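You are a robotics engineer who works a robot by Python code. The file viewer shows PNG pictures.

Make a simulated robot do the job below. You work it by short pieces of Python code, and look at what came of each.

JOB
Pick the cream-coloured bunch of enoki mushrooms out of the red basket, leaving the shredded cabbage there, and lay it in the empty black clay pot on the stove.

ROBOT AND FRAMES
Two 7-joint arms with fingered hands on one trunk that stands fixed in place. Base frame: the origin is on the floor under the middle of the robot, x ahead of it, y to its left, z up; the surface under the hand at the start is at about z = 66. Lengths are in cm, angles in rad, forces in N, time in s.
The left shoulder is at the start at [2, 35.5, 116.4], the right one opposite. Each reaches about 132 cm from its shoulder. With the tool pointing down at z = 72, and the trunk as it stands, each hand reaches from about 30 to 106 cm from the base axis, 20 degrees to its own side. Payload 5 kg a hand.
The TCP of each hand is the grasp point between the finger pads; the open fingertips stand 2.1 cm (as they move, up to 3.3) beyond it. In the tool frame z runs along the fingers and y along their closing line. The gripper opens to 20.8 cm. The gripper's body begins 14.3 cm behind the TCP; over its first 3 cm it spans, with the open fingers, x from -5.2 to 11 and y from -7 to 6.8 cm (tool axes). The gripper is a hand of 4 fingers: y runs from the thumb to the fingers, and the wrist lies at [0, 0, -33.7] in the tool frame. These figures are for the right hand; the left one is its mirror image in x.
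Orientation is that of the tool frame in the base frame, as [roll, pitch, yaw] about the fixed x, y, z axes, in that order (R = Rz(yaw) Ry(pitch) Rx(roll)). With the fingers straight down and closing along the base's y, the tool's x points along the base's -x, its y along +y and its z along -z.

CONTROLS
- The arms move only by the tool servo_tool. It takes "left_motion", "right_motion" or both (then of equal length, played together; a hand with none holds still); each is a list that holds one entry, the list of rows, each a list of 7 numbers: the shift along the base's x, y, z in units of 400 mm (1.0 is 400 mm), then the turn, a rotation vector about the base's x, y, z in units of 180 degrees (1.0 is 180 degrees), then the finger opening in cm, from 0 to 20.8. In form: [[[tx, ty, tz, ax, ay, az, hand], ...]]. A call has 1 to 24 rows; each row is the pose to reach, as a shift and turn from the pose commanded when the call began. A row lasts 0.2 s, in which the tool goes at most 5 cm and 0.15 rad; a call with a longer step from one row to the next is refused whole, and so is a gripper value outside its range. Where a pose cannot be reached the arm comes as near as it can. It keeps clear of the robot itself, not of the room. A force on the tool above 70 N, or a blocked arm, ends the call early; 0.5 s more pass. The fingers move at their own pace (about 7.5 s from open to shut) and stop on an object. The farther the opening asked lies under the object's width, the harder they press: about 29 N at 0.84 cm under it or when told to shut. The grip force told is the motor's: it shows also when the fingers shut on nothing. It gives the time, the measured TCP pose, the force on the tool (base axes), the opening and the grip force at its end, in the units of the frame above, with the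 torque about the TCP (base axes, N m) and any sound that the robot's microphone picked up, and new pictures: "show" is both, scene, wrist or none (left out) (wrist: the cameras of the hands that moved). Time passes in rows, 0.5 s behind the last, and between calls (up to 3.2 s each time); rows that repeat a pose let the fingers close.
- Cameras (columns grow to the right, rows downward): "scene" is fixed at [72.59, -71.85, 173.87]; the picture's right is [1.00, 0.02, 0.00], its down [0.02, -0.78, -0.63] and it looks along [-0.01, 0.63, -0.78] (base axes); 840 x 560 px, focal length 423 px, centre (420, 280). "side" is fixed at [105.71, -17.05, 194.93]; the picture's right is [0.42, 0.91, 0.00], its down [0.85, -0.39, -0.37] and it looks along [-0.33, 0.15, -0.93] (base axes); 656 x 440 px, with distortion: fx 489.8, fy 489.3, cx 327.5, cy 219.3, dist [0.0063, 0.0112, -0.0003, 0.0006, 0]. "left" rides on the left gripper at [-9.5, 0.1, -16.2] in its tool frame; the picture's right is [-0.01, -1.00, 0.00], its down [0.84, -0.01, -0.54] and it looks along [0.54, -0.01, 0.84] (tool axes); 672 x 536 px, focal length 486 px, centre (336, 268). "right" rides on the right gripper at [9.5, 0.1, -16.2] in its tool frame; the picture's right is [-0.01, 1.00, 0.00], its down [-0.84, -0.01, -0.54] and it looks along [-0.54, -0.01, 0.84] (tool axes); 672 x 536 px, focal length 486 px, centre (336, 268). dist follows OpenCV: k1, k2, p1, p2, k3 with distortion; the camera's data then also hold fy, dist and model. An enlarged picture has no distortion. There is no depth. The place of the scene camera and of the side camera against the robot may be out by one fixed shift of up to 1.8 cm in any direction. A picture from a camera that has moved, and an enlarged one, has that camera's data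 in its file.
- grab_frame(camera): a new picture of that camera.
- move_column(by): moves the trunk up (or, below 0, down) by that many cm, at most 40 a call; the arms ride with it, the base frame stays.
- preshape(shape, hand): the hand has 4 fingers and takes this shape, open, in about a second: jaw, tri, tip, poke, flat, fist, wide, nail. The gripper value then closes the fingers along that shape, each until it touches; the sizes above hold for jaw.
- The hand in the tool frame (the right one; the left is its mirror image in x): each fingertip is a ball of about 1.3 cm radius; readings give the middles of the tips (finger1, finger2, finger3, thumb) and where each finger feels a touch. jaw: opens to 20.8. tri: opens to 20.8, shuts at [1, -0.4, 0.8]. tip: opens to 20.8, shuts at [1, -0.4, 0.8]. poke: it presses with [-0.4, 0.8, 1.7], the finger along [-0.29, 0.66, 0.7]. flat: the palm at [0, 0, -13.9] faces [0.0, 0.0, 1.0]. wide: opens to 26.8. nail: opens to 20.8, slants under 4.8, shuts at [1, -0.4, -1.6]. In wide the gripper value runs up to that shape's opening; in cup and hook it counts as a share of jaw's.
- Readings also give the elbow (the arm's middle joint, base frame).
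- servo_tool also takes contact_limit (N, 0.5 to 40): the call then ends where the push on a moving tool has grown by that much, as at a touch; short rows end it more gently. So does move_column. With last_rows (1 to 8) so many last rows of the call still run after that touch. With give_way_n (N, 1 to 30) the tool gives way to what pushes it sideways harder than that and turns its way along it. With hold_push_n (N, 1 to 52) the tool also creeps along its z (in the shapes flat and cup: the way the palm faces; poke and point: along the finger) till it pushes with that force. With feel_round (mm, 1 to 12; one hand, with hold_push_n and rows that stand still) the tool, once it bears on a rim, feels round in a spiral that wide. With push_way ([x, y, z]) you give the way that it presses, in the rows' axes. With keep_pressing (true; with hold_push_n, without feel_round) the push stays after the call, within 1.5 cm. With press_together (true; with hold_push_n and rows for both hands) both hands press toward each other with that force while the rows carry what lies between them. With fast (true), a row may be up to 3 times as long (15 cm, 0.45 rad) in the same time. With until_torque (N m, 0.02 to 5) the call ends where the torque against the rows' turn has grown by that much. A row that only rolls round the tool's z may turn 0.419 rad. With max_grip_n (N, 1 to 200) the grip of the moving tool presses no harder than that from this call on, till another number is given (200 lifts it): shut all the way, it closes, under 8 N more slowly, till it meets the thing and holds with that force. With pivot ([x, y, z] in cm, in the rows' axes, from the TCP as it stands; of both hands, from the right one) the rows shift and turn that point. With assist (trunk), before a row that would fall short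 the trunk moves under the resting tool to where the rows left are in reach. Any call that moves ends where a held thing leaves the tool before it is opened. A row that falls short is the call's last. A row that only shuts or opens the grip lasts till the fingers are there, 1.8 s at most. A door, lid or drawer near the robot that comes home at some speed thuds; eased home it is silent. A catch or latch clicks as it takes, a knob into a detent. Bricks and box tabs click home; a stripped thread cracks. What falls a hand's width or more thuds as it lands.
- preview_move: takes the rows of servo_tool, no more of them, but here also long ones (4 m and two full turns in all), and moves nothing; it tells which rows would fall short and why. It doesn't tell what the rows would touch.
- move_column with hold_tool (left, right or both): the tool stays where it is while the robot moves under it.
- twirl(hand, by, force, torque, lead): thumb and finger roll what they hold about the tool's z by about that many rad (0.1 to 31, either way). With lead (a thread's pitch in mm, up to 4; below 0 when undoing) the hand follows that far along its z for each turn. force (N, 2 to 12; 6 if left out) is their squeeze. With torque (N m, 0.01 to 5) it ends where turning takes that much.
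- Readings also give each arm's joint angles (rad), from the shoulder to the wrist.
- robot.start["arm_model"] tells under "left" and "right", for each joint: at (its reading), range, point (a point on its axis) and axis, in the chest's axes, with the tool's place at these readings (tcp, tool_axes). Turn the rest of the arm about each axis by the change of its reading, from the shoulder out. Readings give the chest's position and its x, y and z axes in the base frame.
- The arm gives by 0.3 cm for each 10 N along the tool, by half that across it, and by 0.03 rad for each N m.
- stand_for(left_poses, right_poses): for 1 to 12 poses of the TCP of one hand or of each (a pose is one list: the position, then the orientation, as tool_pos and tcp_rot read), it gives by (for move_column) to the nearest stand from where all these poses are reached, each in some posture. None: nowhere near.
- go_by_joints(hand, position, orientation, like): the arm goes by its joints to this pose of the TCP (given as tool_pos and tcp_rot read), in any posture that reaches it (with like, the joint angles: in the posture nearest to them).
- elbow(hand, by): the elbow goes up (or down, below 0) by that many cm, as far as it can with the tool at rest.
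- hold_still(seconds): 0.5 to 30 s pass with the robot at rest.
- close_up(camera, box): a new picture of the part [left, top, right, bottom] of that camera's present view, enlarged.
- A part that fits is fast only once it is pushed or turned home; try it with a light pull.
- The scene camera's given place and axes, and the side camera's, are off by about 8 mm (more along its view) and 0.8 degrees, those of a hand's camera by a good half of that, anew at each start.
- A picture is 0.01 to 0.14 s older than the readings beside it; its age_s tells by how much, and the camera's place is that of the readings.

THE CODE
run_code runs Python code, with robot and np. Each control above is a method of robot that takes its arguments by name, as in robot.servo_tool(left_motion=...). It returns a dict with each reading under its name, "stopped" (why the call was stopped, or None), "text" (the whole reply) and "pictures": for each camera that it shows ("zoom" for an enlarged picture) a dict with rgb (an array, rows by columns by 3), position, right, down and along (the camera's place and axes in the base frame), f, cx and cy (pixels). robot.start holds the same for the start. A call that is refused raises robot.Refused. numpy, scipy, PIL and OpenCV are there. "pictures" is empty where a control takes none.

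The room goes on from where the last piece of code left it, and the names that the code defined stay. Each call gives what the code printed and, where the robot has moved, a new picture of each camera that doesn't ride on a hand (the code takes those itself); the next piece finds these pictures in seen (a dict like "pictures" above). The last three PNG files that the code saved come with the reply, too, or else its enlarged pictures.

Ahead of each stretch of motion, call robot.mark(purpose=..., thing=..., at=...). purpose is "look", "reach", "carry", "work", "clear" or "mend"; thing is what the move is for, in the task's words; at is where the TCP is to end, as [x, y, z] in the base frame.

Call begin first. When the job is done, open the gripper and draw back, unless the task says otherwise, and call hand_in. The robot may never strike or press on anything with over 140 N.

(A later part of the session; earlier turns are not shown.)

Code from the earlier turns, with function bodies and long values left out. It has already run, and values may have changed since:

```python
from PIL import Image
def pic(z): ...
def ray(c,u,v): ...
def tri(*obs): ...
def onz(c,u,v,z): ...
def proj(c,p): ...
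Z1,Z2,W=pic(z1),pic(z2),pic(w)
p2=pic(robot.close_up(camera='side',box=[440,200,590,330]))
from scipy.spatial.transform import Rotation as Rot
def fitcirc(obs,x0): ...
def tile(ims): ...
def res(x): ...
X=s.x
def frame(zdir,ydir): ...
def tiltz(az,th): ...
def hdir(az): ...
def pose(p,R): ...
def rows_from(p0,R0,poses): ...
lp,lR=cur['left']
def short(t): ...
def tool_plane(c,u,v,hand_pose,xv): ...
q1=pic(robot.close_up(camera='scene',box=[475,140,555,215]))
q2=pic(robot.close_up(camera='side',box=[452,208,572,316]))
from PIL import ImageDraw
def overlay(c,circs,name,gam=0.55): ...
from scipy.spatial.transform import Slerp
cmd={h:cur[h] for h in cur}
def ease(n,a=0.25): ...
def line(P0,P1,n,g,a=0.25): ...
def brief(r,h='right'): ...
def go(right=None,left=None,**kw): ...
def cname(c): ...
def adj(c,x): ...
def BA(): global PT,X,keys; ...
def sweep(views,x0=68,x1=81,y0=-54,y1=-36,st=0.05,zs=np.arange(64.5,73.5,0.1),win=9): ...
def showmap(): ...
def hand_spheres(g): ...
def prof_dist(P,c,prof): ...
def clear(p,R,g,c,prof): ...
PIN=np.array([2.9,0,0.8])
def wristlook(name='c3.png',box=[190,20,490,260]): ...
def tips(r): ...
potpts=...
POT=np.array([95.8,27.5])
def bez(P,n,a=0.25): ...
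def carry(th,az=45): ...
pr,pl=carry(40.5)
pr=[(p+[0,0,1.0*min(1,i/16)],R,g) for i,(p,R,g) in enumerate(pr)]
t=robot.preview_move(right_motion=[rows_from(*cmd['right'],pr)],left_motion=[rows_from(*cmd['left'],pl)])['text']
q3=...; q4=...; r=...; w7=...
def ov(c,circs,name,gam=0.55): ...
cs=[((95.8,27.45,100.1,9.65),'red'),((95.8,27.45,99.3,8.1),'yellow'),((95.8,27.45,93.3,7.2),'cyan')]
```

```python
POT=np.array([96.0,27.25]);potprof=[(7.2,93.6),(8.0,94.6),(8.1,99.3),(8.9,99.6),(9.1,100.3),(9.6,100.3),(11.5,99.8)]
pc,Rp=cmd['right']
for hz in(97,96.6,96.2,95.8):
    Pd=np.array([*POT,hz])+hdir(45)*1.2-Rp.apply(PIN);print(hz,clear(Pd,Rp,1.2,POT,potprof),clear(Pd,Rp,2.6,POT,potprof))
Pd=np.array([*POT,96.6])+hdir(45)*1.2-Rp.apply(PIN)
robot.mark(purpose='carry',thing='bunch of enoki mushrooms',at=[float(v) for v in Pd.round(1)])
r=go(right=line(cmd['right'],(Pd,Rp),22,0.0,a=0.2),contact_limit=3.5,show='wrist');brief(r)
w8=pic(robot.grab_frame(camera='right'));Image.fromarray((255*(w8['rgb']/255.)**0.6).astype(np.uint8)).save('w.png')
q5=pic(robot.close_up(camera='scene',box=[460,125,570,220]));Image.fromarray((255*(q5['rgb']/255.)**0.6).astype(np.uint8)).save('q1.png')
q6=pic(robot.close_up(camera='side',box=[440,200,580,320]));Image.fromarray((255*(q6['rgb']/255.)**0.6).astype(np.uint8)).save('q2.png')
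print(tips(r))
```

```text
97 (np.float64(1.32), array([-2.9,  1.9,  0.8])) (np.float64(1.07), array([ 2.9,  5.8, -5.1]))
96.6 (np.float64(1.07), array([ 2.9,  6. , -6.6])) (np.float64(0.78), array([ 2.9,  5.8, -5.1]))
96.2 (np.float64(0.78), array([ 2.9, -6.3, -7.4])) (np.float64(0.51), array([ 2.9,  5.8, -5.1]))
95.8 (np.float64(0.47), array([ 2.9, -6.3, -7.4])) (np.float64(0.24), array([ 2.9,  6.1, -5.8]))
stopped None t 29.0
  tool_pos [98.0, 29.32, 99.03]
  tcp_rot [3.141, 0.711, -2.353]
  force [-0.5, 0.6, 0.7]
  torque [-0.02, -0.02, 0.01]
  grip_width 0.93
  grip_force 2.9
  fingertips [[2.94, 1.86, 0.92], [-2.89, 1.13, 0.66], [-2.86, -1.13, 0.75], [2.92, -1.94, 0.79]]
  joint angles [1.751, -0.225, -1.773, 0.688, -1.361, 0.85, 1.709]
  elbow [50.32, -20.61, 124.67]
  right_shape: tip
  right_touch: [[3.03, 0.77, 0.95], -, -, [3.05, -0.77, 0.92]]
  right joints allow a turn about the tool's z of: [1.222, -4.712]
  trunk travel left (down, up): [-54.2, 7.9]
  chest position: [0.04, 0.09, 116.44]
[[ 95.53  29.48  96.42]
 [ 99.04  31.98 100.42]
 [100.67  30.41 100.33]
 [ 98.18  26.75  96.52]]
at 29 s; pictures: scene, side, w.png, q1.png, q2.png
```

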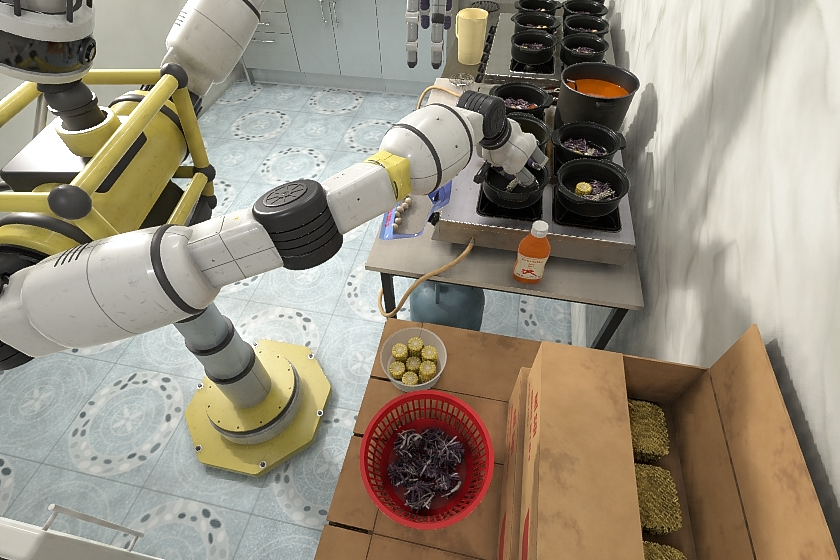

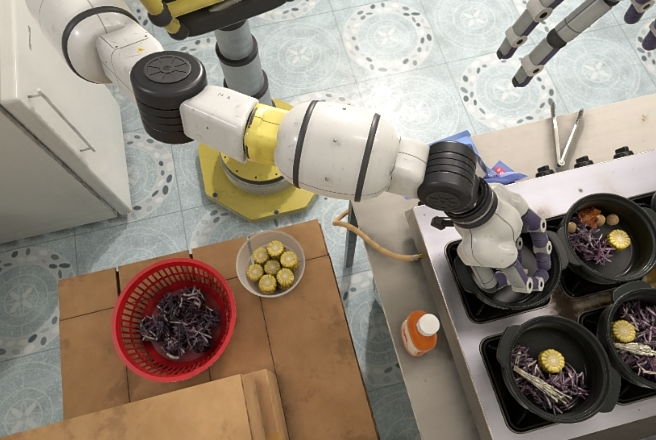

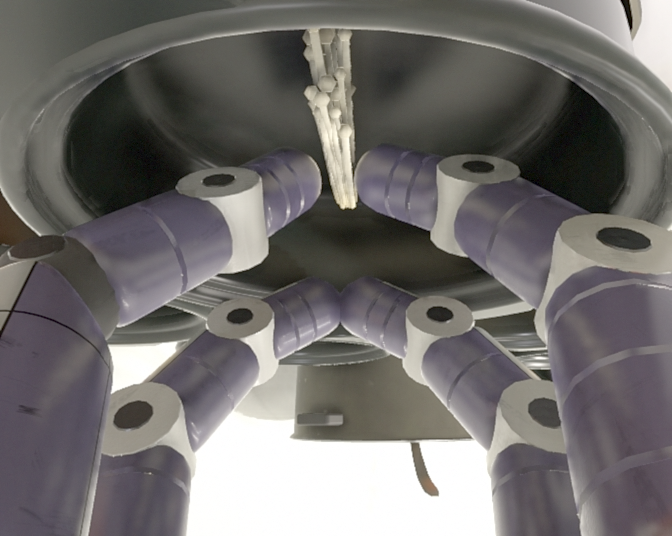

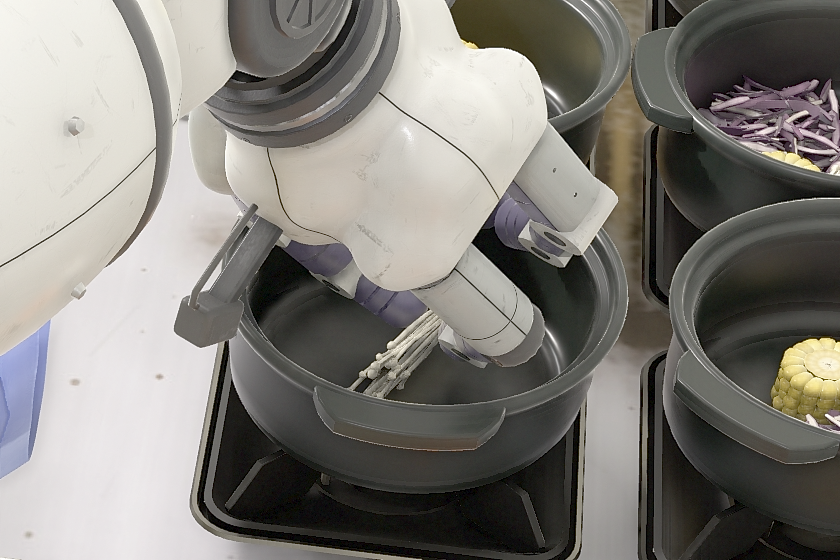

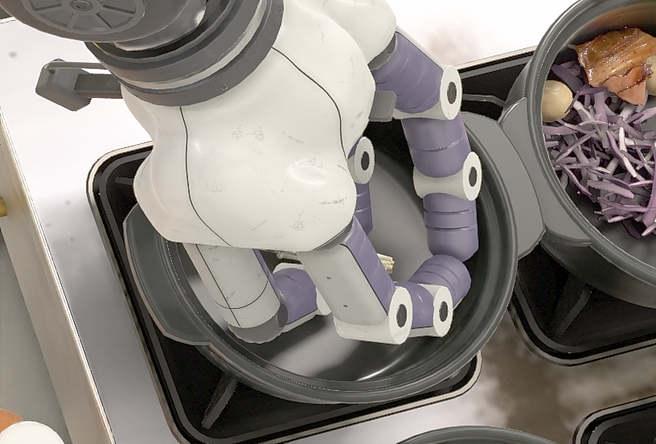

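```python
pc,Rp=cmd['right'];Pend=np.array([82.0,6.0,116.0])
robot.mark(purpose='clear',thing='bunch of enoki mushrooms',at=[float(v) for v in Pend])
B,e=bez([pc,pc+[-1.5,-1.5,10],pc+[-7,-9,16],Pend],16,a=0.4)
path=[(pc,Rp,2.4)]*4+[(p,Rp,2.4 if p[2]<106.5 else 8.0) for p in B]
t=robot.preview_move(right_motion=[rows_from(*cmd['right'],path)])['text'];print(t.split('\n')[0])
if t.startswith('every'):
    r=go(right=path,show='wrist');brief(r)
    q5=pic(robot.close_up(camera='scene',box=[460,125,570,220]));Image.fromarray(q5['rgb']).save('q1.png')
    q6=pic(robot.close_up(camera='side',box=[440,200,590,330]));Image.fromarray(tile([q6['rgb'],p2['rgb']])).save('q2.png')
    zb=pic(robot.close_up(camera='side',box=[105,250,245,390]));Image.fromarray(tile([zb['rgb'],Z2['rgb']])).save('zb.png')
```

```text
every row is in reach
stopped None t 34.0
  tool_pos [82.02, 6.07, 115.84]
  tcp_rot [3.14, 0.711, -2.356]
  force [0.1, -0.5, 0.2]
  torque [-0.01, 0.04, 0.0]
  grip_width 7.9
  grip_force 0.1
  fingertips [[2.92, 5.31, 0.87], [-2.9, 5.26, 0.89], [-2.91, -5.26, 0.89], [2.9, -5.32, 0.89]]
  joint angles [2.075, 0.389, -1.752, 1.597, -1.414, 0.929, 2.051]
  elbow [44.86, -51.43, 139.21]
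  right_shape: tip
  right joints allow a turn about the tool's z of: [1.745, -5.061]
  trunk travel left (down, up): [-54.2, 7.9]
  chest position: [0.03, 0.08, 116.44]
at 34 s; pictures: scene, side, q1.png, q2.png, zb.png
```

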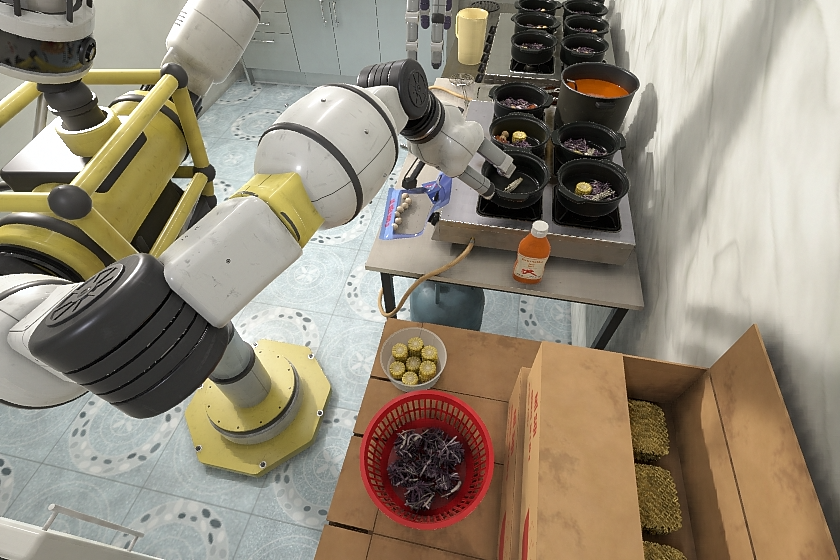

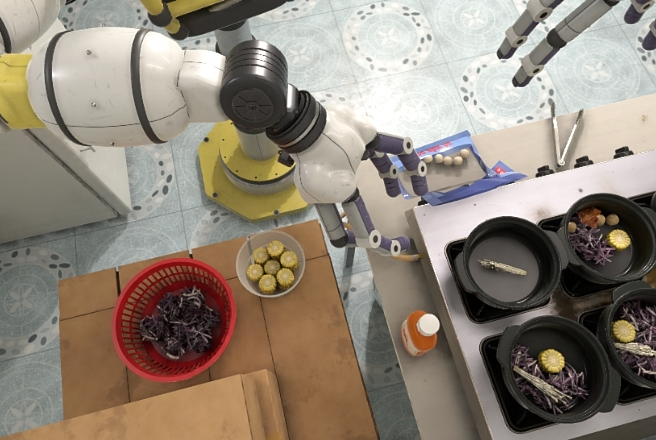

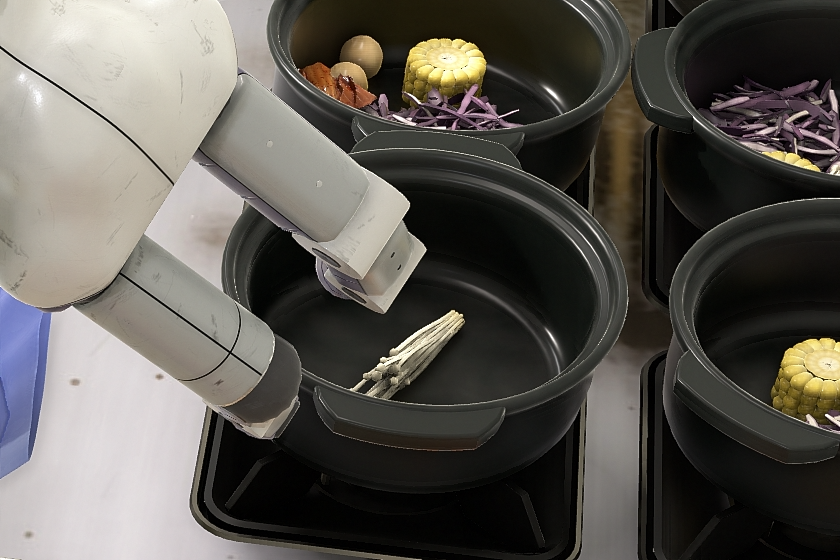

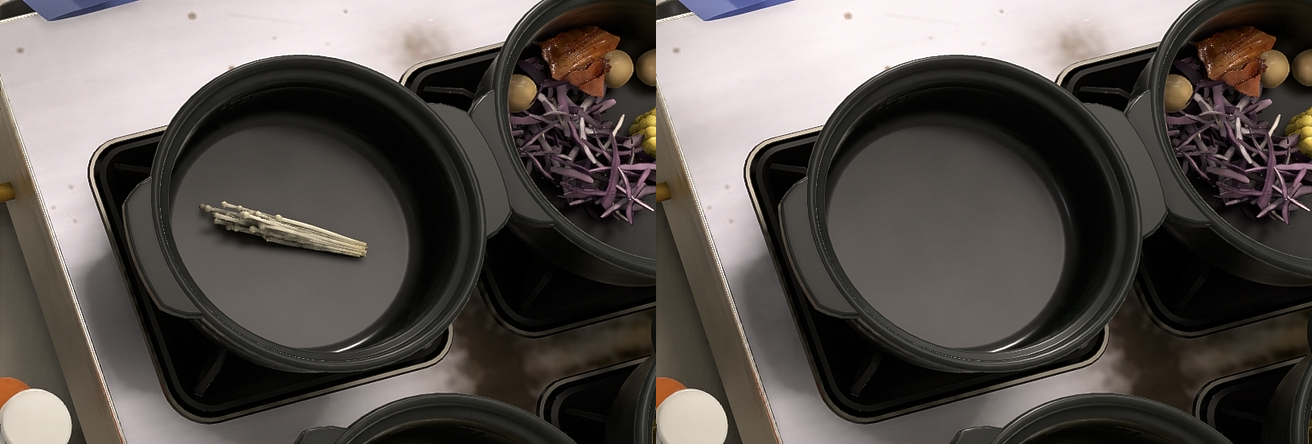

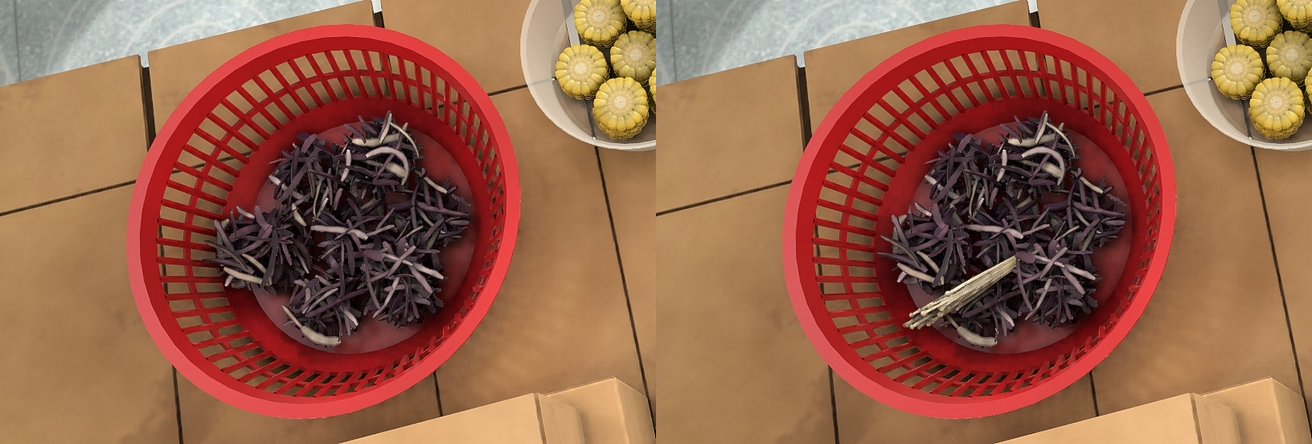

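Request:
hand_in()

```text
Handed in.
```

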